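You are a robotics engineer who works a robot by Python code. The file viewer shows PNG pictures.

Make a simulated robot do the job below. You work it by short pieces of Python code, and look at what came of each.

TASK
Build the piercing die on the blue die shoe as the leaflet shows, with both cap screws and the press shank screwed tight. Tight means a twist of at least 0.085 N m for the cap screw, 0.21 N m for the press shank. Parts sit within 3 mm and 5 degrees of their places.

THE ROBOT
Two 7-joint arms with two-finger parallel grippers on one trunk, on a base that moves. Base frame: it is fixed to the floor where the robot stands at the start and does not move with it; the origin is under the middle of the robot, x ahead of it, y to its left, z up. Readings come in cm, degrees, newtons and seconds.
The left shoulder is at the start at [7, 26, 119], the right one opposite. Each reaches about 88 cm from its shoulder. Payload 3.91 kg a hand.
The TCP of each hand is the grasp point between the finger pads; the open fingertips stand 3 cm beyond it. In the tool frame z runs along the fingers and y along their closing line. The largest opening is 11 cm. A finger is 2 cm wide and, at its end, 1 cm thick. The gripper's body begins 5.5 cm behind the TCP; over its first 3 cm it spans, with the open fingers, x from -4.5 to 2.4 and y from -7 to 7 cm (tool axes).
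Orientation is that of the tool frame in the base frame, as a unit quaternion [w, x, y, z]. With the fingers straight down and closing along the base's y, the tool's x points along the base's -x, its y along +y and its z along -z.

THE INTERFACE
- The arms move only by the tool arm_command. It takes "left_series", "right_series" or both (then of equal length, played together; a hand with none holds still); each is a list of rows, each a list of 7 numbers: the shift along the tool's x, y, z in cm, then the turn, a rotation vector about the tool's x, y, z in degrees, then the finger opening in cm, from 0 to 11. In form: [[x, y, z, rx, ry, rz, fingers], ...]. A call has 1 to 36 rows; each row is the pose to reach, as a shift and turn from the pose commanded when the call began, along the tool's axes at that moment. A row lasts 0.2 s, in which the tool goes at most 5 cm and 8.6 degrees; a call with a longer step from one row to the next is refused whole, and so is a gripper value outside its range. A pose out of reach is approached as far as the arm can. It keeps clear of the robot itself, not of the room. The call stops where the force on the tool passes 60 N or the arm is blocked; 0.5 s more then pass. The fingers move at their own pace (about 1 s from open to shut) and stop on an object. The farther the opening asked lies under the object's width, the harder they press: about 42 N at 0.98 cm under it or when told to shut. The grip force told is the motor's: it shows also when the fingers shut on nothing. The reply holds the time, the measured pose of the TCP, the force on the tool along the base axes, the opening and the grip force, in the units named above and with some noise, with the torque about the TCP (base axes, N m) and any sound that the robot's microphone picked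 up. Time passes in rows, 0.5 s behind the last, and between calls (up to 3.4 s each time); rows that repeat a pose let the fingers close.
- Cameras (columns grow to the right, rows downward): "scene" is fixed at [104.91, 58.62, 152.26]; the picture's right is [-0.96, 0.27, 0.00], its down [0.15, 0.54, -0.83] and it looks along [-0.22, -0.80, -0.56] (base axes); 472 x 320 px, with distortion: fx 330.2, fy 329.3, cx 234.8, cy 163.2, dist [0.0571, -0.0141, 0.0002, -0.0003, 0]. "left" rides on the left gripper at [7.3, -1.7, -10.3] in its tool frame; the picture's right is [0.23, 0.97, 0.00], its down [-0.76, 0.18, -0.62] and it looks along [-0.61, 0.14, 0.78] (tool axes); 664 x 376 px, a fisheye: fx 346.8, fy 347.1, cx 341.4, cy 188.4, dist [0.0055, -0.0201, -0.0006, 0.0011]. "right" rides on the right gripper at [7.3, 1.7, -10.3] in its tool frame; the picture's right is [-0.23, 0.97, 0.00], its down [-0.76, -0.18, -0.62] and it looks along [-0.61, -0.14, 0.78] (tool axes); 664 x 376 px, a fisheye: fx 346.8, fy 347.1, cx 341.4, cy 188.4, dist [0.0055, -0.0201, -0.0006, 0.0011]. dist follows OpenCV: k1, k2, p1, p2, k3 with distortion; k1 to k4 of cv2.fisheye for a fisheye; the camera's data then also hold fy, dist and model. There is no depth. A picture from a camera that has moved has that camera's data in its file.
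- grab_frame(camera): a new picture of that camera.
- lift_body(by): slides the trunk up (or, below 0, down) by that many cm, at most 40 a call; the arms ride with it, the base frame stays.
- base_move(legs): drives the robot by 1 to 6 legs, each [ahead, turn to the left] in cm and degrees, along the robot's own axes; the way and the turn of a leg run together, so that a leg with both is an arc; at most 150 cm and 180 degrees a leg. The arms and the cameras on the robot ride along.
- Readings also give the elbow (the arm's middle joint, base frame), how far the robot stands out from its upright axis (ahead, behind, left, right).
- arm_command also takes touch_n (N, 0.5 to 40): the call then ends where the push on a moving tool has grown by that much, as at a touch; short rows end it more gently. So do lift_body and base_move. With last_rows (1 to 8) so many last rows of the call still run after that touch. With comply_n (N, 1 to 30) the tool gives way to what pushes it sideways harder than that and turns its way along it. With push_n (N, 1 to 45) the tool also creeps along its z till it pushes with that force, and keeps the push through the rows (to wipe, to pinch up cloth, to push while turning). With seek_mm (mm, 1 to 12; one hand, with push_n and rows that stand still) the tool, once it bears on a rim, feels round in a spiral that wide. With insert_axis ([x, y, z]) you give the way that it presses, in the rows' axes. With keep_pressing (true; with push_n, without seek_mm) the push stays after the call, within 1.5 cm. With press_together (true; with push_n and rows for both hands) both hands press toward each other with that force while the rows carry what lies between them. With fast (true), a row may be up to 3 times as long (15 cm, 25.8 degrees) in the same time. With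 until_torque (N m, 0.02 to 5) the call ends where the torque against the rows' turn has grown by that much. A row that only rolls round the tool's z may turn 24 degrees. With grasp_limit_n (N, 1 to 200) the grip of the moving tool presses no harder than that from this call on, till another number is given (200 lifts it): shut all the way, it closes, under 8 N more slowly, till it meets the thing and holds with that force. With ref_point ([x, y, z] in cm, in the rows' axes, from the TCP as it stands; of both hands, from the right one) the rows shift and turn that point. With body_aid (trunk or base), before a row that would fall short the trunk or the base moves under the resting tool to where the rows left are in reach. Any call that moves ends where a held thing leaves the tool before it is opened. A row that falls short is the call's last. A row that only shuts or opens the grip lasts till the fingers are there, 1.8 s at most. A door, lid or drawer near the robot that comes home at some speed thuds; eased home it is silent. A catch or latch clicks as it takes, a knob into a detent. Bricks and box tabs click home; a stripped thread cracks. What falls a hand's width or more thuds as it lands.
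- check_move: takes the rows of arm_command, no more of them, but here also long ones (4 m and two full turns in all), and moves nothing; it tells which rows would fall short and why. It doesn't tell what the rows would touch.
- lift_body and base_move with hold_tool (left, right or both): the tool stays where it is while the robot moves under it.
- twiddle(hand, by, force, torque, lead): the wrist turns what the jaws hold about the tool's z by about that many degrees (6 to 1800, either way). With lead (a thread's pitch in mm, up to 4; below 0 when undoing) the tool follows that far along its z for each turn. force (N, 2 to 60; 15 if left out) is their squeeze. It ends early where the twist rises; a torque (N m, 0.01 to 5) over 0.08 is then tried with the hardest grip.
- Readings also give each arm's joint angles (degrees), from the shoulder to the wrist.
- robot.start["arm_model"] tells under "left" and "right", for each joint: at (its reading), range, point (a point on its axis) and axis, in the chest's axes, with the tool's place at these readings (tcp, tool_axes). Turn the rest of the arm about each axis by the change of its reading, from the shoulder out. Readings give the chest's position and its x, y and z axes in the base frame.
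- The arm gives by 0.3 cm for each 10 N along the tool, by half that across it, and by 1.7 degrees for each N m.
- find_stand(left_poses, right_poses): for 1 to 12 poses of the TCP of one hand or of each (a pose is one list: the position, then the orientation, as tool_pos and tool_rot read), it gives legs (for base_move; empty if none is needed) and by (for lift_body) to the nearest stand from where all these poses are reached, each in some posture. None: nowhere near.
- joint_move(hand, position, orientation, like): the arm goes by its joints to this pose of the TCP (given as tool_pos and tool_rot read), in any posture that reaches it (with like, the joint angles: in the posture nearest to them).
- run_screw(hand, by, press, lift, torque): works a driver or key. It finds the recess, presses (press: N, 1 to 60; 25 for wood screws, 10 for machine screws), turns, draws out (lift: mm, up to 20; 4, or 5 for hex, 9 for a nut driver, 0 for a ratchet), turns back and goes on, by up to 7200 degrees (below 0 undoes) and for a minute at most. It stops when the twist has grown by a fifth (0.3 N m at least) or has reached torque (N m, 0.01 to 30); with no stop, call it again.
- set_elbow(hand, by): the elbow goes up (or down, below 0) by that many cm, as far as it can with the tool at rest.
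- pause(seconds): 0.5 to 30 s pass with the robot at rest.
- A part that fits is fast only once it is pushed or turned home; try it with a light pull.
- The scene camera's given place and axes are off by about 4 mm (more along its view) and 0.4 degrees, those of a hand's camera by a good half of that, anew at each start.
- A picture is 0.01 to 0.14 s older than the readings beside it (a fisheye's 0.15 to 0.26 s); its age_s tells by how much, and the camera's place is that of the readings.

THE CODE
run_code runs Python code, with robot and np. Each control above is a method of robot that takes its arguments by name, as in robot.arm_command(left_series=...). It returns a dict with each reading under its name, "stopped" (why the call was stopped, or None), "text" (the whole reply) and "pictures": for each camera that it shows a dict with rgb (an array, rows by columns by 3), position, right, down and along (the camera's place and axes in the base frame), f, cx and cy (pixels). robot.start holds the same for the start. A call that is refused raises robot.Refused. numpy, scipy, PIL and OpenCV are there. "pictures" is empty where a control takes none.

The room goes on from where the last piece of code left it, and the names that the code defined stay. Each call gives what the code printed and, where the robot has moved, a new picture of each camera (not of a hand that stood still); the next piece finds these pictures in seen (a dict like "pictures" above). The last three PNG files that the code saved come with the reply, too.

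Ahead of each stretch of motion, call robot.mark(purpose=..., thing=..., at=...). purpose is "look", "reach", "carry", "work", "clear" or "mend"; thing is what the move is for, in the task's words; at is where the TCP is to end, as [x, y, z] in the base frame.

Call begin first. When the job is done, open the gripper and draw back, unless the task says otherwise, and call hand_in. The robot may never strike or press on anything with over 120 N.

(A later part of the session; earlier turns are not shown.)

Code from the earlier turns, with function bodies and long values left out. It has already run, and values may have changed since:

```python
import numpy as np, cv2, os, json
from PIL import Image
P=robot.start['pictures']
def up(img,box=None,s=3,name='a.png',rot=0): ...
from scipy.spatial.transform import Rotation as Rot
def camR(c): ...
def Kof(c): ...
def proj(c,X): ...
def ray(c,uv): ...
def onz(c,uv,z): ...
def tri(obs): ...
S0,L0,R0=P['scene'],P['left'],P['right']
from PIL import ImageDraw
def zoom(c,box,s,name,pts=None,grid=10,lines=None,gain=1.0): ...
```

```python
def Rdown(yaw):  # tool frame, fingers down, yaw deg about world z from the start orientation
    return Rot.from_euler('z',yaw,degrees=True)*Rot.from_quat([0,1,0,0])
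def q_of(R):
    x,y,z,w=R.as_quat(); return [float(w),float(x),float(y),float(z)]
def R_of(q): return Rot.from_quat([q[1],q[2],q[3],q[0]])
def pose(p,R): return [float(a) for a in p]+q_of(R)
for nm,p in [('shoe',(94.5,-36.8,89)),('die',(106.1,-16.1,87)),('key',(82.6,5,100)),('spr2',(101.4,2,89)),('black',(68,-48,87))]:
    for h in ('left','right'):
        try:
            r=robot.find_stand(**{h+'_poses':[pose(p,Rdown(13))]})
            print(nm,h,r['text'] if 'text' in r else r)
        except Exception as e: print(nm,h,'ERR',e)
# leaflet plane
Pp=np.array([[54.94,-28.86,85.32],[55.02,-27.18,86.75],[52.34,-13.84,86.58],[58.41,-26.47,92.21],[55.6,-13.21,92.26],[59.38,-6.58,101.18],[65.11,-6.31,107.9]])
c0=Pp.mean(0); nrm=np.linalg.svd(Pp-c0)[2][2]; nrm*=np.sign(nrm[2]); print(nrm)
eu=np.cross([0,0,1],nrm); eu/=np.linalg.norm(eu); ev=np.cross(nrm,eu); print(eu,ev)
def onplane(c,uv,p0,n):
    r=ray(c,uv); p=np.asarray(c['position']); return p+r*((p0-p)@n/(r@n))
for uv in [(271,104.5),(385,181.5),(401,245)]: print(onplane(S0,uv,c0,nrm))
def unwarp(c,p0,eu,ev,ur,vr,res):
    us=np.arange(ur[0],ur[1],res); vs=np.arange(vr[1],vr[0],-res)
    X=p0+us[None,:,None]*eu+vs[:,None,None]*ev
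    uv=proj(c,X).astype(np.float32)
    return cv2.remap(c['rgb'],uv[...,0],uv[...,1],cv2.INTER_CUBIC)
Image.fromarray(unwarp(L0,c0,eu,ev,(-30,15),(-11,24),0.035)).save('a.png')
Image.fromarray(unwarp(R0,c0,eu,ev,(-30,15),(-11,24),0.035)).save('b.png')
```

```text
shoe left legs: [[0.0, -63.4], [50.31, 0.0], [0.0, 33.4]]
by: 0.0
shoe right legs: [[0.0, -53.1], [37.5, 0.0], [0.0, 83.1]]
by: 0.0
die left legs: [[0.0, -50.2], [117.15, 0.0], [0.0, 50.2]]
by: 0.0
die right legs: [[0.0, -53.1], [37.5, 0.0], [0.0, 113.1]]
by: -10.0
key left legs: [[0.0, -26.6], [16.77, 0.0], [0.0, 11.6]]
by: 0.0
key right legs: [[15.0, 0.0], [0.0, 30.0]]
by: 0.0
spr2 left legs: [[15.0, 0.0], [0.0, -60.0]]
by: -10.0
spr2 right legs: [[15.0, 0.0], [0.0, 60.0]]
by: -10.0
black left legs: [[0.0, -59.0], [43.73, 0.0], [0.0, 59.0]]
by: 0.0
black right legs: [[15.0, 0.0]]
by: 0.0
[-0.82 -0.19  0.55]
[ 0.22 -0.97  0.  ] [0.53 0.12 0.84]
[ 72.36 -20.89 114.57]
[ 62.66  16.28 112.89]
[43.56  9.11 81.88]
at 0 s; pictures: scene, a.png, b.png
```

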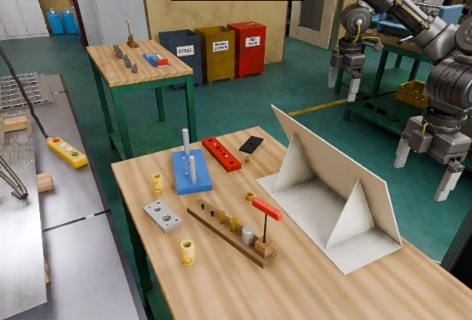

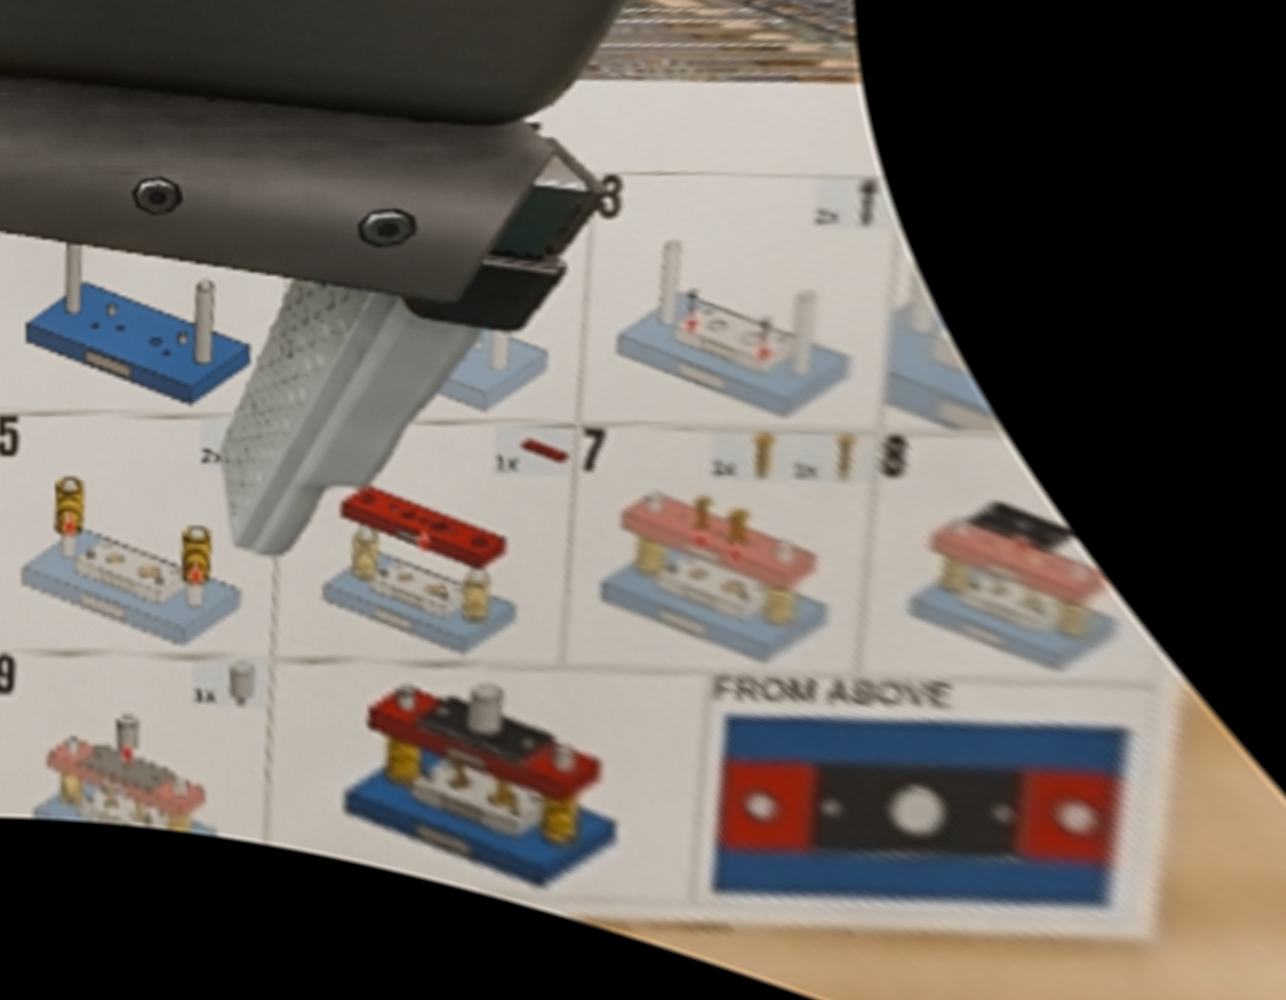

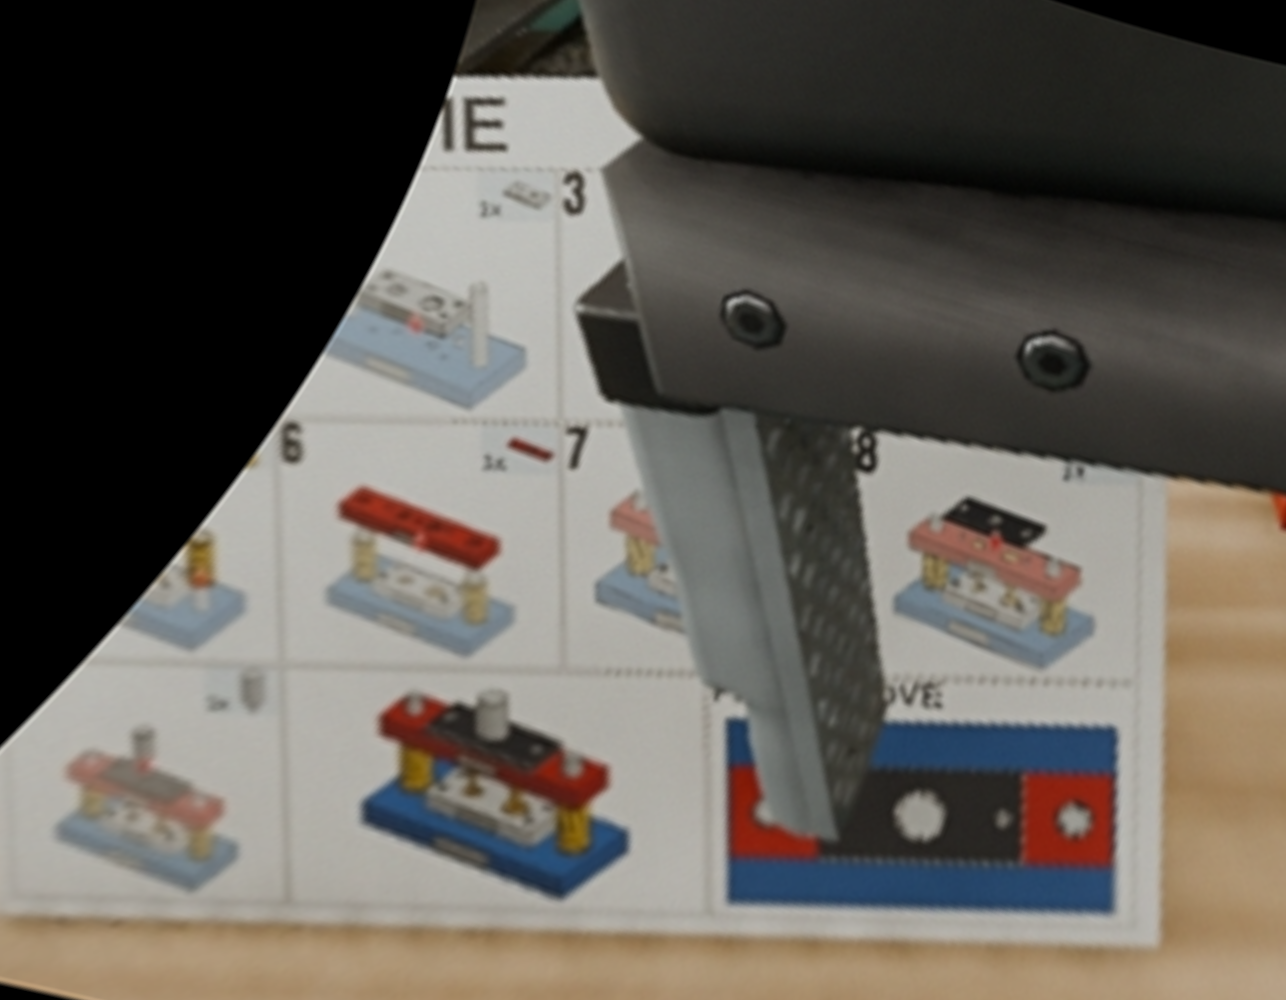

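```python
AM=robot.start['arm_model']
def fk_chest(hand,q):
    m=AM[hand]; R=np.eye(3); t=np.zeros(3); pts=[]; axs=[]
    for i in range(7):
        p=np.array(m['point'][i]); a=np.array(m['axis'][i]); a=a/np.linalg.norm(a)
        pts.append(R@p+t); axs.append(R@a)
        Ri=Rot.from_rotvec(a*np.radians(q[i]-m['at'][i])).as_matrix()
        t=t+R@(p-Ri@p); R=R@Ri
    return R@np.array(m['tcp'])+t, R@np.array(m['tool_axes']).T, np.array(pts), np.array(axs)
def fk(hand,q,st):  # st=(x,y,heading,chest z)
    p,R,pts,axs=fk_chest(hand,q); C=Rot.from_euler('z',st[2],degrees=True).as_matrix(); o=np.array([st[0],st[1],st[3]])
    return C@p+o, C@R, pts@C.T+o, axs@C.T
for h in('left','right'):
    p,R,pts,axs=fk_chest(h,np.zeros(7)); print(h,p); print(R); print(np.c_[pts,axs])
print(proj(S0,[[22,-40,0],[22,-40,30],[22,-40,85],[0,0,0],[0,0,30],[25,-25,20]]))
for p in [(108,-10,88),(110,-20,88),(112,-5,88),(109,0,88),(111,5,88),(108,15,88),(104,20,88),(113,-15,88)]:
    try:
        r=robot.find_stand(right_poses=[pose(p,Rdown(13))])
        legs=r['legs']; x=y=h=0
        for a,t in legs:
            h+=t; x+=a*np.cos(np.radians(h)); y+=a*np.sin(np.radians(h))
        print(p,round(x,1),round(y,1),h,r['by'],'n',round(.971*x+.24*y,1))
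    except Exception as e: print(p,'ERR',e,r.get('text'))
```

```text
left [  7.    26.02 -87.78]
[[-1. -0.  0.]
 [-0.  1. -0.]
 [-0. -0. -1.]]
[[  6.98  18.79   0.01   0.    -1.     0.  ]
 [  6.98  26.03   0.01   1.     0.     0.  ]
 [  6.98  26.03 -11.34  -0.     0.     1.  ]
 [ 10.1   26.02 -37.83  -0.    -1.     0.  ]
 [  7.01  26.02 -61.03   1.    -0.     0.  ]
 [  7.    26.02 -68.78  -0.    -1.    -0.  ]
 [  7.    26.02 -74.28  -0.     0.     1.  ]]
right [  7.   -26.   -87.78]
[[-1. -0.  0.]
 [-0.  1. -0.]
 [-0. -0. -1.]]
[[  6.98 -18.77   0.01   0.    -1.     0.  ]
 [  6.98 -26.     0.01  -1.    -0.    -0.  ]
 [  6.99 -26.   -11.35   0.    -0.    -1.  ]
 [ 10.09 -26.   -37.83   0.    -1.     0.  ]
 [  6.99 -26.   -61.03  -1.    -0.    -0.  ]
 [  6.99 -26.   -68.78   0.    -1.     0.  ]
 [  7.   -26.   -74.28   0.    -0.    -1.  ]]
[[332.64 274.48]
 [342.28 235.5 ]
 [366.8  139.55]
 [421.4  335.82]
 [443.71 295.67]
 [349.92 274.41]]
(108, -10, 88) ERR 'NoneType' object is not iterable legs: None
by: None
(110, -20, 88) ERR 'NoneType' object is not iterable legs: None
by: None
(112, -5, 88) ERR 'NoneType' object is not iterable legs: None
by: None
(109, 0, 88) ERR 'NoneType' object is not iterable legs: None
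by: None
(111, 5, 88) 120.0 82.5 0.0 0.0 n 136.3
(108, 15, 88) 82.5 90.0 0.0 0.0 n 101.7
(104, 20, 88) 67.5 90.0 0.0 0.0 n 87.2
(113, -15, 88) ERR 'NoneType' object is not iterable legs: None
by: None
at 0 s; pictures: scene
```

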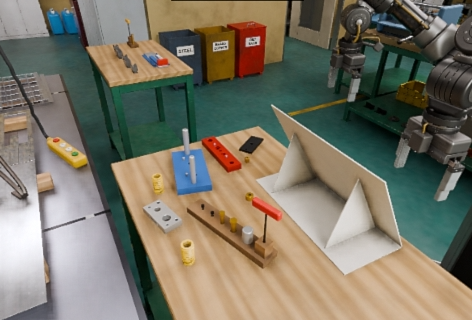

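```python
def rowto(p0,R0_,p,R,w):
    d=R0_.inv().apply(np.asarray(p,float)-p0); rv=(R0_.inv()*R).as_rotvec(degrees=True)
    return [float(a) for a in d]+[float(a) for a in rv]+[float(w)]
st=robot.start
pr=np.array(st['right_tool_pos']); Rr=R_of(st['right_tool_rot'])
for tgt,yaw in [((66,-26,95),-30),((70,-26,100),-30),((73,-26,100),-30),((75,-26,100),-30),((7+46,-26-46,100),-60),((7,-26-65,100),-90),((7+30,-26-55,95),-90)]:
    rows=[rowto(pr,Rr,pr+(np.array(tgt)-pr)*s,Rdown(yaw*s),11) for s in np.linspace(0.1,1,10)]
    r=robot.check_move(right_series=rows)
    print(tgt,yaw,r['text']); print({k:v for k,v in r.items() if k not in('text','pictures')})
```

```text
(66, -26, 95) -30 every row is in reach
{'stopped': None, 'every row is in reach': ''}
(70, -26, 100) -30 every row is in reach
{'stopped': None, 'every row is in reach': ''}
(73, -26, 100) -30 right hand would fall short: row 10 (row 10: joint 3 at its end (1 is at the shoulder); short by 2.7 cm and 3.0 degrees; another posture of the arm reaches the last pose; with body_aid the robot looks for a place from which the rows are in reach)
{'stopped': None, 'right hand would fall short': 'row 10 (row 10: joint 3 at its end (1 is at the shoulder); short by 2.7 cm and 3.0 degrees; another posture of the arm reaches the last pose; with body_aid the robot looks for a place from which the rows are in reach)'}
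(75, -26, 100) -30 right hand would fall short: row 9, 10 (row 9: joint 3 at its end (1 is at the shoulder); short by 1.8 cm and 2.0 degrees; another posture of the arm reaches the last pose; with body_aid the robot looks for a place from which the rows are in reach)
{'stopped': None, 'right hand would fall short': 'row 9, 10 (row 9: joint 3 at its end (1 is at the shoulder); short by 1.8 cm and 2.0 degrees; another posture of the arm reaches the last pose; with body_aid the robot looks for a place from which the rows are in reach)'}
(53, -72, 100) -60 right hand would fall short: row 10 (row 10: joint 3, 5 at its end (1 is at the shoulder); short by 3.2 cm and 4.0 degrees; another posture of the arm reaches the last pose; with body_aid the robot looks for a place from which the rows are in reach)
{'stopped': None, 'right hand would fall short': 'row 10 (row 10: joint 3, 5 at its end (1 is at the shoulder); short by 3.2 cm and 4.0 degrees; another posture of the arm reaches the last pose; with body_aid the robot looks for a place from which the rows are in reach)'}
(7, -91, 100) -90 right hand would fall short: row 3, 4, 5, 6, 7, 8, 9, 10 (row 3: joint 3, 5 at its end (1 is at the shoulder); short by 3.2 cm and 4.0 degrees; another posture of the arm reaches the last pose; with body_aid the robot looks for a place from which the rows are in reach)
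{'stopped': None, 'right hand would fall short': 'row 3, 4, 5, 6, 7, 8, 9, 10 (row 3: joint 3, 5 at its end (1 is at the shoulder); short by 3.2 cm and 4.0 degrees; another posture of the arm reaches the last pose; with body_aid the robot looks for a place from which the rows are in reach)'}
(37, -81, 95) -90 right hand would fall short: row 5, 6, 7, 8, 9, 10 (row 5: joint 3, 5 at its end (1 is at the shoulder); short by 1.9 cm and 3.0 degrees; another posture of the arm reaches the last pose; with body_aid the robot looks for a place from which the rows are in reach)
{'stopped': None, 'right hand would fall short': 'row 5, 6, 7, 8, 9, 10 (row 5: joint 3, 5 at its end (1 is at the shoulder); short by 1.9 cm and 3.0 degrees; another posture of the arm reaches the last pose; with body_aid the robot looks for a place from which the rows are in reach)'}
at 0 s; pictures: scene
```

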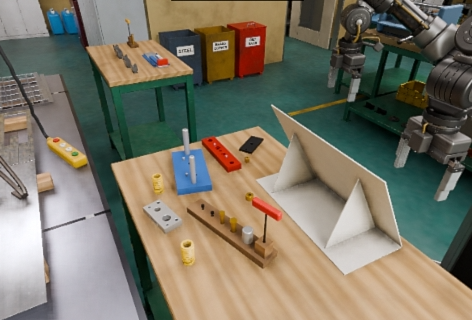

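```python
import time
Z0={}
for h in('left','right'):
    p,R,pts,axs=fk_chest(h,np.zeros(7)); Z0[h]=(p,R,pts,axs,np.array(AM[h]['range']))
def rodb(a,th):
    K=np.array([[0,-a[2],a[1]],[a[2],0,-a[0]],[-a[1],a[0],0]])
    return np.eye(3)+np.sin(th)[:,None,None]*K+(1-np.cos(th))[:,None,None]*(K@K)
def fkb(h,Q):  # batch, chest frame, Q deg (N,7)
    p0,Rz,P_,A_,_=Z0[h]; N=len(Q); R=np.tile(np.eye(3),(N,1,1)); t=np.zeros((N,3)); pts=np.zeros((N,7,3)); axs=np.zeros((N,7,3))
    for i in range(7):
        pts[:,i]=R@P_[i]+t; axs[:,i]=R@A_[i]
        Ri=rodb(A_[i],np.radians(Q[:,i])); t=t+np.einsum('nij,nj->ni',R,P_[i]-Ri@P_[i]); R=R@Ri
    return R@p0+t,R@Rz,pts,axs
def ikb(h,p,Rm,Q,it=40):
    rg=Z0[h][4]; Q=Q.copy()
    for k in range(it):
        pp,RR,pts,axs=fkb(h,Q)
        e=np.c_[p-pp,20*Rot.from_matrix(Rm@RR.transpose(0,2,1)).as_rotvec()]
        J=np.concatenate([np.cross(axs,pp[:,None]-pts),20*axs],2).transpose(0,2,1)
        lam=4.0 if k<it-10 else 0.1
        dq=np.degrees(np.einsum('nji,nj->ni',J,np.linalg.solve(J@J.transpose(0,2,1)+lam*np.eye(6),e[...,None])[...,0]))
        dq*=np.minimum(1,25/np.abs(dq).max(1,keepdims=True).clip(1e-9))
        Q=Q+dq; Q[:,:6]=np.clip(Q[:,:6],rg[:6,0],rg[:6,1]); Q[:,6]=(Q[:,6]+180)%360-180
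    pp,RR,pts,axs=fkb(h,Q)
    err=np.linalg.norm(np.c_[p-pp,20*Rot.from_matrix(Rm@RR.transpose(0,2,1)).as_rotvec()],axis=1)
    return Q,err,pts
rng=np.random.default_rng(0)
def postures(h,p,R,st,N=150):
    C=Rot.from_euler('z',st[2],degrees=True).as_matrix(); o=np.array([st[0],st[1],st[3]])
    pc=C.T@(np.array(p,float)-o); Rc=C.T@R.as_matrix(); rg=Z0[h][4]
    Q=rng.uniform(rg[:,0],rg[:,1],(N,7)); Q,err,pts=ikb(h,pc,Rc,Q)
    ok=err<0.02; Q=Q[ok]; pts=pts[ok]@C.T+o
    mar=np.minimum(Q-rg[:,0],rg[:,1]-Q)[:,:6].min(1) if len(Q) else np.zeros(0)
    return Q,pts,mar
# leaflet sheet as point cloud
la=np.array([54.94,-28.86,85.3]); 
LEAF=np.array([la-eu*a+ev*b for a in np.linspace(0,41.5,22) for b in np.linspace(0,30.5,16)])
def clr(pts,p):
    out=[]
    for P_ in pts:
        ch=[P_[1],P_[3],P_[4],P_[5],np.array(p)+[0,0,6]]
        S=np.concatenate([np.linspace(ch[i],ch[i+1],10) for i in range(4)])
        out.append(np.linalg.norm(S[:,None]-LEAF[None],axis=2).min())
    return np.array(out)
t0=time.time()
st_=(24,-38,60,128)
for nm,p,yaw in [('shoe',(94.5,-36.8,91),88),('die',(106.1,-16.1,88.3),-63.5),('black',(68.5,-48.5,88.3),60)]:
    Q,pts,mar=postures('right',p,Rdown(yaw),st_); c=clr(pts,p)
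    o=np.argsort(Q[:,2]); print(nm,len(Q))
    for i in o[::max(1,len(o)//14)]: print(Q[i].round(0),pts[i,3].round(0),round(mar[i]),round(c[i],1))
print(time.time()-t0, LEAF[15],LEAF[-1])
```

```text
shoe 68
[ 116.   79. -147.   97.  -59.    1.   79.] [ 87. -55. 130.] 0 26.1
[ 116.   79. -147.   97.  -59.    1.   79.] [ 87. -55. 130.] 0 26.1
[  96.   82. -121.   96.  -66.   -2.   76.] [ 86. -56. 127.] 18 26.1
[  93.   82. -116.   96.  -67.   -2.   76.] [ 86. -57. 127.] 17 26.1
[ 69.  83. -88.  96. -71.  -4.  74.] [ 86. -57. 125.] 13 26.1
[ 53.  82. -69.  95. -75.  -6.  73.] [ 86. -57. 124.] 9 26.1
[-51. 121.  -8. 101. -26.   9.  92.] [ 87. -47. 138.] 15 25.7
[-53. 107.  14.  99. -49.   5.  82.] [ 87. -53. 133.] 13 26.0
[-57. 104.  23.  98. -54.   3.  80.] [ 87. -54. 131.] 9 26.0
[-66. 101.  37.  97. -60.   1.  78.] [ 86. -56. 129.] 0 26.1
[-66. 101.  37.  97. -60.   1.  78.] [ 86. -56. 129.] 0 26.1
[ 79.  14.  99.  93.  84. -11. 135.] [ 78. -21. 121.] 0 11.4
[ 79.  14.  99.  93.  84. -11. 135.] [ 78. -21. 121.] 0 11.4
[ 81.  14. 102.  94.  81. -10. 134.] [ 78. -20. 122.] 3 12.3
[ 84.  15. 106.  95.  76.  -7. 132.] [ 79. -21. 124.] 8 13.8
[102.  23. 127.  99.  48.   5. 122.] [ 82. -24. 133.] 20 21.4
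[114.  33. 142. 101.  23.  10. 112.] [ 84. -31. 138.] 5 25.4
die 71
[  83.   34. -147.   27.  -45.   47. -130.] [ 83. -27. 122.] 0 14.4
[  79.   31. -144.   17.  -51.   50. -138.] [ 82. -26. 119.] 3 12.1
[  79.   31. -144.   17.  -51.   50. -137.] [ 82. -26. 119.] 3 12.1
[  79.   31. -144.   17.  -51.   50. -137.] [ 82. -26. 119.] 3 12.1
[ 68.  36.  -6.   2. -50. -65. 139.] [ 84. -30. 120.] 0 14.5
[ 68.  36.  -6.   2. -50. -65. 139.] [ 84. -30. 120.] 0 14.5
[ 68.  36.  -6.   2. -50. -65. 139.] [ 84. -30. 120.] 0 14.5
[ 53.  24.  16.  35.  34. -92.  61.] [ 78. -28. 110.] 23 6.3
[ 57.  23.  17.  27.  45. -86.  50.] [ 79. -26. 112.] 25 6.4
[ 59.  23.  18.  24.  48. -84.  47.] [ 79. -26. 113.] 22 6.8
[ 61.  23.  20.  20.  50. -80.  44.] [ 80. -26. 114.] 18 7.6
[ 62.  23.  21.  19.  51. -79.  43.] [ 80. -26. 115.] 17 7.8
[ 63.  23.  22.  17.  51. -78.  43.] [ 80. -25. 115.] 15 8.2
[ 49.  28.  24.  38. -28. -93. 115.] [ 80. -31. 109.] 22 9.5
[ 70.  26.  28.   2.  50. -66.  43.] [ 82. -26. 119.] 0 12.1
black 7
[-51. 106. -29. 144. -13. -43. 113.] [ 86. -56. 132.] 0 22.2
[-66. 116. -29. 144.  10. -43. 106.] [ 88. -49. 132.] 0 22.2
[-66. 116. -29. 144.  10. -43. 106.] [ 88. -49. 132.] 0 22.2
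[-62. 113. -28. 144.   3. -43. 108.] [ 87. -51. 132.] 0 22.2
[-61. 112. -28. 144.   1. -43. 109.] [ 87. -52. 132.] 0 22.2
[-57. 110. -28. 144.  -5. -43. 111.] [ 87. -54. 132.] 0 22.2
[-57. 110. -28. 144.  -4. -43. 110.] [ 87. -53. 132.] 0 22.2
0.8794031143188477 [ 71.17 -25.11 110.85] [ 61.84  15.32 110.85]
at 0 s; pictures: none, as the robot has not moved
```

```python
nn=np.array([0.971,0.240]); tt=np.array([-0.240,0.971])
print('foot',onz(R0,(272,38),0), onz(R0,(272,38),0)[:2]@nn, 'edge', [onz(R0,uv,85)[:2]@nn for uv in [(165,172),(340,89),(440,47),(580,3)]])
KP=[('shoe',(94.5,-36.8,91)),('shoeHi',(94.5,-36.8,104)),('die',(106.1,-16.1,88.3)),('spr1',(106.2,-29,91)),('spr2',(101.4,1.9,91)),('scr',(94.4,-14.7,91)),('shank',(85.4,.4,91)),('key',(82.6,5,102)),('keyHi',(82.6,5,108)),('bb',(79,-17.7,88.5)),('sb',(73.4,-38,88.5)),('red',(82,-45,88.5)),('blk',(68.5,-48,88.2))]
def best(h,p,R,st,N=60,seed=None,sp=None):
    C=Rot.from_euler('z',st[2],degrees=True).as_matrix(); o=np.array([st[0],st[1],st[3]])
    pc=C.T@(np.array(p,float)-o); Rc=C.T@R.as_matrix(); rg=Z0[h][4]
    Q=rng.uniform([-20,10,-140,20,-80,-90,-170],[110,80,0,130,0,40,170],(N,7)); Q,err,pts=ikb(h,pc,Rc,Q,25)
    ok=(err<0.05)&(Q[:,2]<10)&(Q[:,1]<90)&(Q[:,4]<10)
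    if not ok.any(): return None
    Q=Q[ok]; pts=pts[ok]@C.T+o
    mar=np.minimum(Q-rg[:,0],rg[:,1]-Q)[:,:6].min(1); c=clr(pts,p)
    sc=np.minimum.reduce([mar,90-Q[:,1],(c-5)*4]); i=sc.argmax()
    return sc[i],Q[i],c[i],pts[i]
def stand(h,ts,z,nb=14.0):
    a=np.radians(h-13.9); tb=ts-7*np.sin(a)+26*np.cos(a); xy=nb*nn+tb*tt
    return (xy[0],xy[1],h,z)
t0=time.time()
print([k for k,_ in KP])
for h in (52,62):
  for ts in (-30,-38,-45):
    for z in (126,136):
        s=stand(h,ts,z); out=[]
        for k,p in KP:
            b=best('right',p,Rdown(88),s); out.append(-99 if b is None else int(b[0]))
        print(h,ts,z,np.round(s[:2],1),out)
print(time.time()-t0)
```

```text
foot [ 60.59 -59.31   0.  ] 44.596375017360074 edge [np.float64(42.480371022071495), np.float64(43.81129367014017), np.float64(43.969758245081024), np.float64(44.572644416637345)]
['shoe', 'shoeHi', 'die', 'spr1', 'spr2', 'scr', 'shank', 'key', 'keyHi', 'bb', 'sb', 'red', 'blk']
52 -30 126 [ 16.9 -10.1] [-99, -99, 0, -99, 11, 18, 19, 14, 12, 6, -99, -99, -99]
52 -30 136 [ 16.9 -10.1] [14, -99, -99, -99, -99, 25, 28, 19, 16, 16, -99, -99, -99]
52 -38 126 [ 18.8 -17.9] [3, -99, 7, 17, 8, 20, 18, 16, 7, 18, -99, -99, -99]
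52 -38 136 [ 18.8 -17.9] [13, 1, -99, 6, -99, 29, 26, 22, 13, 19, -99, -99, -99]
52 -45 126 [ 20.5 -24.7] [7, -99, 0, 19, 9, 18, 17, 15, 12, 18, -99, -99, -99]
52 -45 136 [ 20.5 -24.7] [15, 5, -99, 15, -99, 28, 26, 22, 19, 19, 18, -99, -99]
62 -30 126 [ 17.9 -14. ] [-99, -99, 20, 17, 18, 6, 18, 11, 5, -99, -99, -99, -99]
62 -30 136 [ 17.9 -14. ] [-99, -99, 8, 16, 12, 15, 26, 19, 15, 13, -99, -99, -99]
62 -38 126 [ 19.8 -21.7] [-99, -99, 21, 14, 12, 16, 20, 14, 3, 7, -99, -99, -99]
62 -38 136 [ 19.8 -21.7] [-99, -99, 11, 24, 7, 20, 26, 19, 17, 16, -99, -99, -99]
62 -45 126 [ 21.5 -28.5] [-99, -99, 20, 18, 10, 19, 17, 15, 10, 19, -99, -99, -99]
62 -45 136 [ 21.5 -28.5] [14, -99, 7, 26, -99, 28, 27, 22, 13, 19, 3, -99, -99]
16.123955249786377
at 0 s; pictures: none, as the robot has not moved
```

```python
def best(h,p,R,st,N=90):
    C=Rot.from_euler('z',st[2],degrees=True).as_matrix(); o=np.array([st[0],st[1],st[3]])
    pc=C.T@(np.array(p,float)-o); Rc=C.T@R.as_matrix(); rg=Z0[h][4]
    Q=rng.uniform([-60,10,-120,20,-80,-100,-170],[110,80,70,135,0,20,170],(N,7)); Q,err,pts=ikb(h,pc,Rc,Q,25)
    ok=(err<0.05)&(Q[:,1]<90)&(Q[:,4]<30)&(Q[:,0]<95)
    if not ok.any(): return None
    Q=Q[ok]; pts=pts[ok]@C.T+o
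    mar=np.minimum(Q-rg[:,0],rg[:,1]-Q)[:,:6].min(1); c=clr(pts,p)
    sc=np.minimum.reduce([mar,90-Q[:,1],(c-5)*4]); i=sc.argmax()
    return sc[i],Q[i],c[i],pts[i]
print([k for k,_ in KP])
for h in (48,55,62):
  for ts in (-32,-38,-45):
    for z in (130,140):
        s=stand(h,ts,z); out=[]
        for k,p in KP:
            b=best('right',p,Rdown(88),s); out.append(-99 if b is None else int(b[0]))
        print(h,ts,z,np.round(s[:2],1),out)
s=stand(55,-38,134)
for k,p in KP:
    b=best('right',p,Rdown(88),s,200)
    if b: print(k,int(b[0]),b[1].round(0),round(b[2],1),b[3][3].round(0))
```

```text
['shoe', 'shoeHi', 'die', 'spr1', 'spr2', 'scr', 'shank', 'key', 'keyHi', 'bb', 'sb', 'red', 'blk']
48 -32 130 [ 17.  -10.6] [9, -99, -99, 13, 13, 23, 24, 0, -99, 16, 5, 8, 0]
48 -32 140 [ 17.  -10.6] [21, 6, -99, -99, -99, 28, 29, 20, 10, 19, 19, 22, 12]
48 -38 130 [ 18.5 -16.4] [10, -99, 10, 18, -99, 23, 23, 0, -99, 19, 8, 9, 1]
48 -38 140 [ 18.5 -16.4] [19, 7, -99, -99, -99, 30, 25, 21, 11, 19, 23, 19, 12]
48 -45 130 [ 20.2 -23.2] [14, -99, 11, 25, -99, 24, 21, 0, -99, 19, 10, 12, 4]
48 -45 140 [ 20.2 -23.2] [22, 12, -99, -99, -99, 30, 26, 17, 9, 19, 21, 20, 14]
55 -32 130 [ 17.7 -13.2] [9, -99, 12, 12, 15, 19, 23, -99, -99, 10, 2, 3, -99]
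55 -32 140 [ 17.7 -13.2] [18, 6, -99, -99, -99, 25, 31, 22, 10, 19, 14, 15, 10]
55 -38 130 [ 19.1 -19. ] [8, -99, 12, 21, 14, 22, 24, 1, -99, 17, 4, 4, -99]
55 -38 140 [ 19.1 -19. ] [17, 6, -99, 20, -99, 30, 28, 20, 4, 19, 18, 17, 10]
55 -45 130 [ 20.8 -25.8] [8, -99, 14, 21, -99, 17, 20, 3, -99, 19, 12, 7, 0]
55 -45 140 [ 20.8 -25.8] [17, 5, -99, 28, -99, 30, 29, 22, 6, 19, 22, 22, 11]
62 -32 130 [ 18.4 -15.9] [6, -99, 19, 19, 21, 9, 18, -99, -99, 11, -99, 0, -99]
62 -32 140 [ 18.4 -15.9] [19, 2, -99, 16, 22, 19, 29, 19, 9, 19, 8, 13, 10]
62 -38 130 [ 19.8 -21.7] [8, -99, 22, 17, 16, 15, 20, 0, -99, 10, 1, 1, -99]
62 -38 140 [ 19.8 -21.7] [17, 2, -99, 25, -99, 24, 31, 18, 8, 19, 11, 12, 9]
62 -45 130 [ 21.5 -28.5] [9, -99, 21, 20, 16, 21, 21, 1, -99, 19, 5, 3, -99]
62 -45 140 [ 21.5 -28.5] [17, 5, -99, 33, -99, 31, 27, 22, 8, 19, 20, 15, 9]
shoe 11 [-11.  77.  -4.  71. -72.  -7.  36.] 24.5 [ 75. -48. 125.]
die 15 [  52.   34.   30.   18.   25.  -76. -101.] 9.1 [ 77. -20. 117.]
spr1 23 [ 37.  49.  37.  26. -47. -81. -44.] 10.8 [ 78. -32. 117.]
spr2 18 [ 57.  24.  13.  20.  -8. -81. -53.] 9.5 [ 75. -13. 118.]
scr 26 [  82.   63. -116.   72.  -57.    6.   69.] 20.7 [ 82. -31. 130.]
shank 26 [  86.   45. -121.   78.  -57.    4.   92.] 19.5 [ 81. -19. 130.]
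key 10 [  94.   43. -110.   84.  -73.    5.   98.] 17.9 [ 81. -18. 135.]
bb 19 [  78.   70. -119.  108.  -52.  -15.   90.] 9.9 [ 81. -36. 129.]
sb 9 [-56.  59.  33. 117. -73. -27.  57.] 13.1 [ 64. -58. 122.]
red 10 [-55.  59.  42.  94. -74. -18.  35.] 22.9 [ 64. -58. 122.]
blk 3 [-62.  37.  51. 115. -80. -29.  34.] 21.7 [ 51. -62. 119.]
at 0 s; pictures: none, as the robot has not moved
```

```python
def best(h,p,R,st,N=120):
    C=Rot.from_euler('z',st[2],degrees=True).as_matrix(); o=np.array([st[0],st[1],st[3]])
    pc=C.T@(np.array(p,float)-o); Rc=C.T@R.as_matrix(); rg=Z0[h][4]
    Q=rng.uniform([-40,10,-145,10,-80,-60,-170],[130,80,40,135,0,70,170],(N,7)); Q,err,pts=ikb(h,pc,Rc,Q,25)
    ok=(err<0.05)&(Q[:,1]<90)&(Q[:,4]<0)&(Q[:,5]>-55)
    if not ok.any(): return None
    Q=Q[ok]; pts=pts[ok]@C.T+o
    mar=np.minimum(Q-rg[:,0],rg[:,1]-Q)[:,:6].min(1); c=clr(pts,p)
    sc=np.minimum.reduce([mar,90-Q[:,1],(c-5)*4]); i=sc.argmax()
    return sc[i],Q[i],c[i],pts[i]
print([k for k,_ in KP])
for tb in (-25,-31):
  xy=13.5*nn+tb*tt
  for h,z in ((34,136),(34,142),(42,136),(42,142),(50,136),(58,130),(66,130),(66,135),(74,130),(74,135)):
        s=(xy[0],xy[1],h,z); out=[]
        for k,p in KP:
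            b=best('right',p,Rdown(88),s); out.append(-99 if b is None else int(b[0]))
        print(tb,h,z,np.round(s[:2],1),out)
xy=13.5*nn-28*tt
for h,z in((40,140),(66,132)):
  for k,p in KP:
    b=best('right',p,Rdown(88),(xy[0],xy[1],h,z),200)
    if b: print(h,k,int(b[0]),b[1].round(0),round(b[2],1),b[3][3].round(0))
```

```text
['shoe', 'shoeHi', 'die', 'spr1', 'spr2', 'scr', 'shank', 'key', 'keyHi', 'bb', 'sb', 'red', 'blk']
-25 34 136 [ 19.1 -21. ] [28, 18, -99, -99, -99, 20, 11, 19, 17, 19, 25, 21, 16]
-25 34 142 [ 19.1 -21. ] [31, 22, -99, -99, -99, -99, -99, 15, 18, 19, 28, 26, 21]
-25 42 136 [ 19.1 -21. ] [27, 16, -99, -99, -99, 26, 25, 21, 18, 19, 16, 16, 17]
-25 42 142 [ 19.1 -21. ] [32, 22, -99, -99, -99, 29, 26, 23, 20, 19, 22, 21, 26]
-25 50 136 [ 19.1 -21. ] [15, 7, -99, 1, -99, 28, 27, 21, 19, 19, 17, 16, 6]
-25 58 130 [ 19.1 -21. ] [9, 8, 8, 24, -99, 23, 24, 18, 11, 15, 3, 2, -99]
-25 66 130 [ 19.1 -21. ] [4, 0, 25, 14, 18, 10, 23, 15, 9, 10, -99, 0, -99]
-25 66 135 [ 19.1 -21. ] [13, 0, 18, 20, 8, 14, 27, 19, 15, 14, 5, 6, 2]
-25 74 130 [ 19.1 -21. ] [0, -99, 18, 9, 23, 9, 14, 11, 3, 7, -99, -99, -99]
-25 74 135 [ 19.1 -21. ] [7, -99, 22, 13, 27, 12, 18, 17, 10, 16, 2, 3, 1]
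-31 34 136 [ 20.5 -26.9] [27, 17, -99, -99, -99, 2, -99, -99, -99, 18, 29, 26, 19]
-31 34 142 [ 20.5 -26.9] [31, 23, -99, -99, -99, -99, -99, -99, -99, 19, 32, 30, 23]
-31 42 136 [ 20.5 -26.9] [29, 18, -99, -99, -99, 26, 22, 18, 17, 19, 22, 16, 16]
-31 42 142 [ 20.5 -26.9] [34, 23, -99, -99, -99, 19, -99, 18, 19, 19, 27, 23, 25]
-31 50 136 [ 20.5 -26.9] [19, 13, -99, 6, -99, 27, 26, 21, 19, 19, 16, 16, 13]
-31 58 130 [ 20.5 -26.9] [7, 12, 6, 24, -99, 23, 23, 19, 15, 19, 9, 5, 0]
-31 66 130 [ 20.5 -26.9] [13, -99, 25, 14, 0, 17, 24, 17, 14, 12, 1, 1, -99]
-31 66 135 [ 20.5 -26.9] [14, -99, 17, 20, -99, 20, 26, 21, 11, 16, 8, 6, 2]
-31 74 130 [ 20.5 -26.9] [1, -99, 19, 8, 22, 8, 23, 14, 9, 11, -99, -99, -99]
-31 74 135 [ 20.5 -26.9] [7, -99, 25, 13, 16, 12, 25, 17, 13, 15, 3, 3, 1]
40 shoe 32 [  73.   54. -114.   60.  -51.    9.   53.] 25.2 [ 78. -47. 131.]
40 shoeHi 21 [  97.   61. -125.   77.  -62.   10.   59.] 26.1 [ 78. -51. 141.]
40 scr 25 [  73.   20. -122.   28.  -56.   23.   61.] 16.7 [ 75. -26. 128.]
40 shank 11 [  72.   -1. -136.   18.  -53.   34.   79.] 12.7 [ 67. -15. 126.]
40 key 19 [  87.    3. -124.   40.  -64.   23.   85.] 17.9 [ 70. -15. 136.]
40 keyHi 19 [  95.    5. -126.   50.  -64.   26.   91.] 18.2 [ 72. -16. 142.]
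40 bb 19 [ 62.  40. -94.  81. -64. -17.  80.] 9.9 [ 77. -39. 125.]
40 sb 24 [  68.   66. -122.  108.  -42.  -22.   77.] 13.1 [ 76. -55. 132.]
40 red 20 [ 17.  69. -44.  88. -63. -19.  46.] 22.9 [ 69. -62. 126.]
40 blk 21 [-25.  68. -13. 112. -59. -32.  52.] 21.7 [ 62. -68. 125.]
66 shoe 15 [147.  72. 132.  89.  -7.  16.  78.] 24.8 [ 83. -37. 139.]
66 shoeHi 0 [170.  57. 115.  99. -13.  24.  77.] 26.1 [ 79. -38. 150.]
66 die 23 [  71.   56. -122.   26.  -54.   36.   52.] 14.6 [ 83. -21. 123.]
66 spr1 16 [ 58.  74. -85.  32. -68.  17.  30.] 17.2 [ 84. -32. 125.]
66 spr2 6 [  77.   36. -141.   17.  -51.   49.   72.] 13.9 [ 78.  -9. 122.]
66 scr 15 [  92.   75. -128.   81.  -55.    6.   76.] 20.9 [ 84. -32. 131.]
66 shank 25 [  89.   57. -121.   85.  -58.    2.   97.] 19.6 [ 83. -20. 130.]
66 key 18 [ 108.   51. -129.   92.  -65.   10.  107.] 17.9 [ 82. -17. 138.]
66 keyHi 13 [ 118.   51. -133.   94.  -68.   16.  108.] 18.2 [ 81. -18. 142.]
66 bb 12 [  5.  77. -30. 113. -72. -21.  92.] 9.9 [ 81. -40. 123.]
66 sb 3 [167.  77. 105. 125.  -1. -22.  72.] 13.1 [ 82. -42. 137.]
66 red 2 [-64.  46.  57. 101. -80. -20.  38.] 22.9 [ 64. -59. 120.]
at 0 s; pictures: none, as the robot has not moved
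```

```python
print('bench leg',onz(S0,(346,120),0),'other table',onz(S0,(165,140),0))
robot.mark(purpose="reach",thing="die plate",at=[106.1,-16.1,100])
r=robot.lift_body(by=15)
print(r['text'])
g=robot.grab_frame(camera='right'); print({k:v for k,v in g.items() if k!='pictures'})
R1=g['pictures']['right']; L1=robot.grab_frame(camera='left')['pictures']['left']
Image.fromarray(unwarp(L1,c0,eu,ev,(-30,15),(-11,24),0.035)).save('a.png')
Image.fromarray(unwarp(R1,c0,eu,ev,(-30,15),(-11,24),0.035)).save('b.png')
```

```text
bench leg [ -86.04 -205.32    0.  ] other table [  95.8 -213.7    0. ]
clock: 2.4
left_tool_pos: [51.17, 13.12, 125.99]
left_tool_rot: [-0.001, 0.0, 1.0, 0.0]
left_force: [0.4, -0.3, -0.5]
left_moment: [0.01, 0.0, 0.01]
left_width: 11.03
left_grip_force: 0.1
left_joint angles: [121.3, 17.2, -102.2, 97.4, -83.8, 29.3, 168.7]
left_elbow: [38.98, 34.38, 152.23]
right_tool_pos: [45.07, -29.82, 128.61]
right_tool_rot: [-0.002, 0.0, 1.0, -0.001]
right_force: [-0.4, -0.2, -0.2]
right_moment: [-0.02, -0.03, 0.02]
right_width: 11.03
right_grip_force: 0.1
right_joint angles: [135.1, 41.0, -112.4, 116.0, -83.9, 33.5, 160.1]
right_elbow: [29.21, -48.65, 154.44]
trunk travel left (down, up): [-85.0, 9.0]
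robot x, y, heading: [-0.01, 0.1, -0.1]
stands out: [55.9, 28.4, 40.8, 56.3]
chest position: [0.1, -0.04, 133.9]
chest axes: [[1.0, 0.0, -0.0006], [0.0, 1.0, 0.0002], [0.0006, -0.0002, 1.0]]
{'stopped': None, 'text': 'taken', 'taken': ''}
at 2 s; pictures: scene, right, left, a.png, b.png
```

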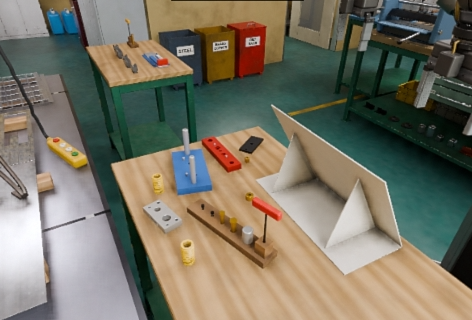

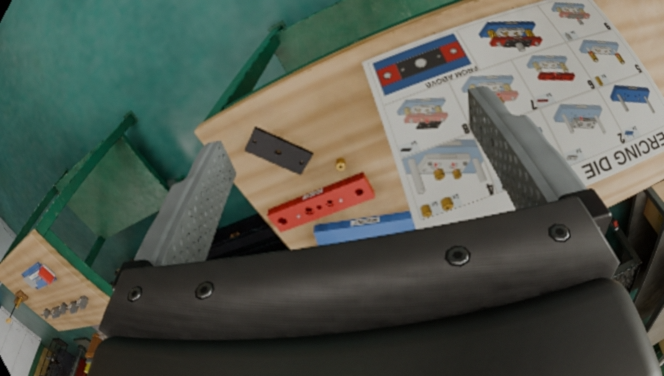

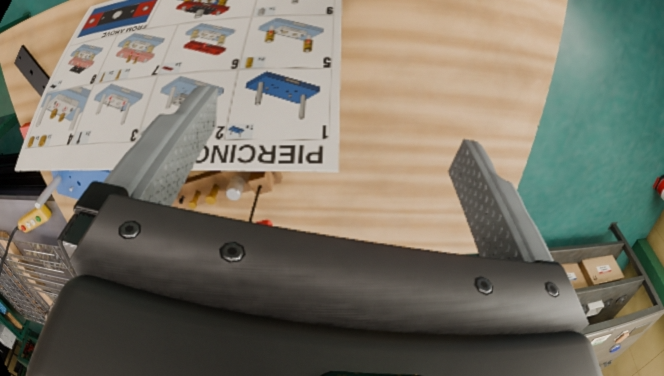

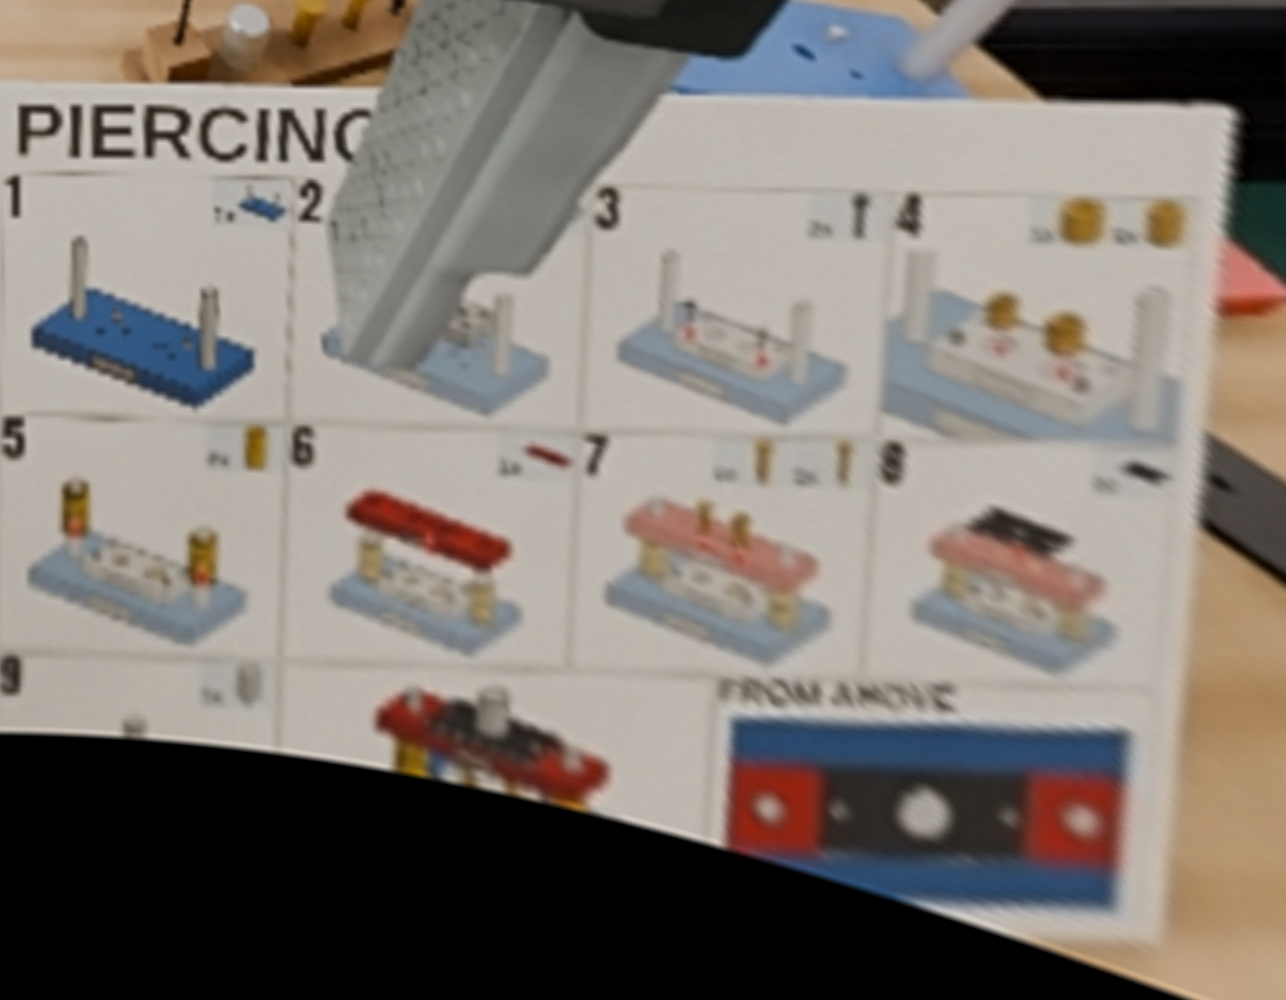

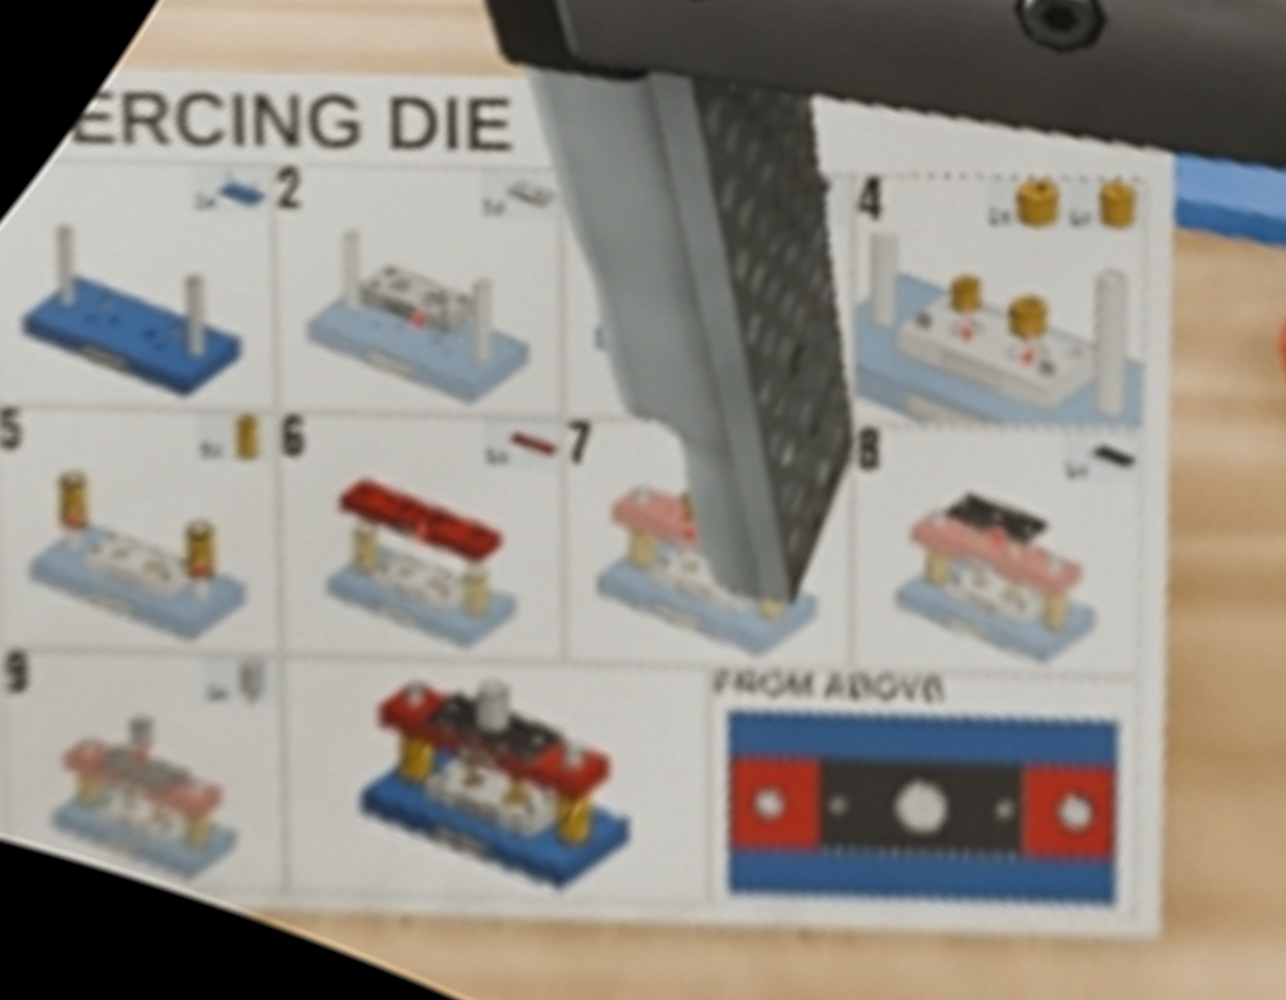

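```python
V={}
def snap(name,cam='right',n=4):
    cs=[robot.grab_frame(camera=cam)['pictures'][cam] for i in range(n)]
    c=dict(cs[-1]); c['rgb']=np.clip(np.mean([x['rgb'].astype(float) for x in cs],0)+.5,0,255).astype(np.uint8)
    for k in('position','right','down','along'): c[k]=np.mean([np.asarray(x[k],float) for x in cs],0)
    c['pstd']=np.std([np.asarray(x['position'],float) for x in cs],0); c['cam']=cam
    V[name]=c; return c
c=snap('r1'); print(c['position'],c['pstd'],R1['position'])
c=snap('l1','left'); c=snap('s1','scene',8)
robot.mark(purpose="reach",thing="die plate",at=[106.1,-16.1,100])
r=robot.base_move(legs=[[0,-49.6],[30.0,0]])
print(r['text'])
```

```text
[ 37.81 -28.16 139.01] [0. 0. 0.] [ 37.81 -28.16 139.01]
clock: 6.9
left_tool_pos: [62.38, -52.61, 126.2]
left_tool_rot: [0.0, 0.419, 0.908, -0.001]
left_force: [0.0, 0.9, 0.4]
left_moment: [0.01, -0.03, 0.02]
left_width: 11.03
left_grip_force: 0.1
left_joint angles: [121.3, 17.3, -102.1, 97.6, -83.9, 29.2, 168.7]
left_elbow: [70.79, -29.88, 152.54]
right_tool_pos: [25.57, -75.9, 128.55]
right_tool_rot: [0.001, 0.42, 0.908, -0.001]
right_force: [0.3, -0.6, 0.4]
right_moment: [0.0, -0.03, 0.01]
right_width: 11.03
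right_grip_force: 0.1
right_joint angles: [135.1, 40.9, -112.3, 115.9, -84.0, 33.5, 160.0]
right_elbow: [1.3, -76.65, 154.67]
trunk travel left (down, up): [-84.7, 9.3]
robot x, y, heading: [19.26, -22.28, -49.7]
stands out: [55.6, 28.4, 40.9, 56.2]
chest position: [19.06, -22.39, 133.52]
chest axes: [[0.6482, -0.7615, 0.0017], [0.7615, 0.6482, 0.0002], [-0.0013, 0.0012, 1.0]]
at 7 s; pictures: scene, right, left
```

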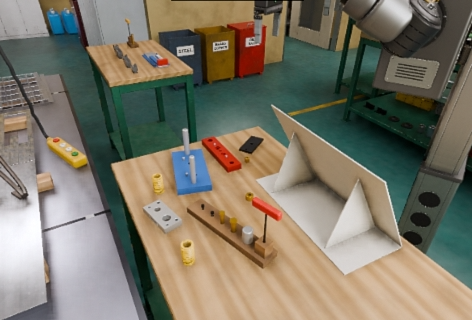

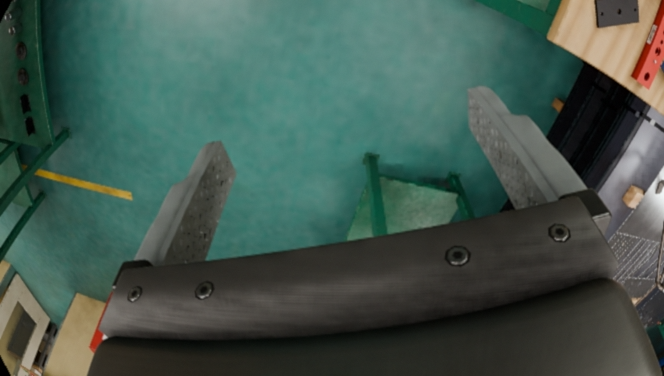

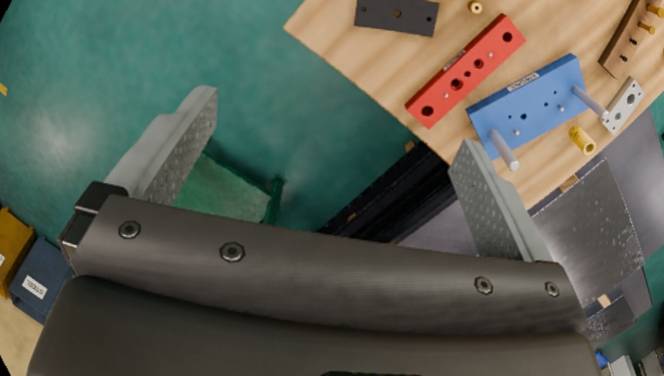

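```python
c=snap('l2','left'); 
def tool(r,h='right'): return np.array(r[h+'_tool_pos'],float),R_of(r[h+'_tool_rot'])
p,R=tool(r,'left'); print(R.inv().apply(c['position']-p), R.inv().apply(c['along']))
r=robot.base_move(legs=[[0,60]])
print(r['text'])
c=snap('l3','left'); p,R=tool(r,'left'); print(R.inv().apply(c['position']-p), R.inv().apply(c['along']))
c=snap('r3'); p,R=tool(r); print(R.inv().apply(c['position']-p), R.inv().apply(c['along']))
zoom(V['l2'],(340,0,664,180),4,'a.png',grid=20)
```

```text
[  7.42  -1.81 -10.19] [-0.61  0.14  0.78]
clock: 10.2
left_tool_pos: [66.58, 0.85, 126.06]
left_tool_rot: [0.0, -0.103, 0.995, 0.0]
left_force: [-0.4, -0.7, 0.3]
left_moment: [0.0, -0.02, -0.02]
left_width: 11.03
left_grip_force: 0.1
left_joint angles: [121.3, 17.3, -102.0, 97.5, -84.0, 29.3, 168.6]
left_elbow: [50.42, 19.03, 152.41]
right_tool_pos: [69.38, -42.58, 128.61]
right_tool_rot: [0.0, -0.103, 0.995, 0.0]
right_force: [-0.4, 0.2, 0.2]
right_moment: [0.01, 0.0, -0.02]
right_width: 11.03
right_grip_force: 0.1
right_joint angles: [135.0, 41.0, -112.2, 115.8, -84.1, 33.4, 159.9]
right_elbow: [58.09, -64.04, 154.28]
trunk travel left (down, up): [-84.7, 9.3]
robot x, y, heading: [19.41, -22.64, 11.7]
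stands out: [55.8, 28.4, 40.8, 56.3]
chest position: [19.25, -22.58, 133.71]
chest axes: [[0.9789, 0.2043, -0.0001], [-0.2043, 0.9789, 0.0009], [0.0003, -0.0008, 1.0]]
[  7.38  -1.73 -10.22] [-0.61  0.14  0.78]
[  7.36   1.72 -10.22] [-0.61 -0.14  0.78]
at 10 s; pictures: scene, right, left, a.png
```

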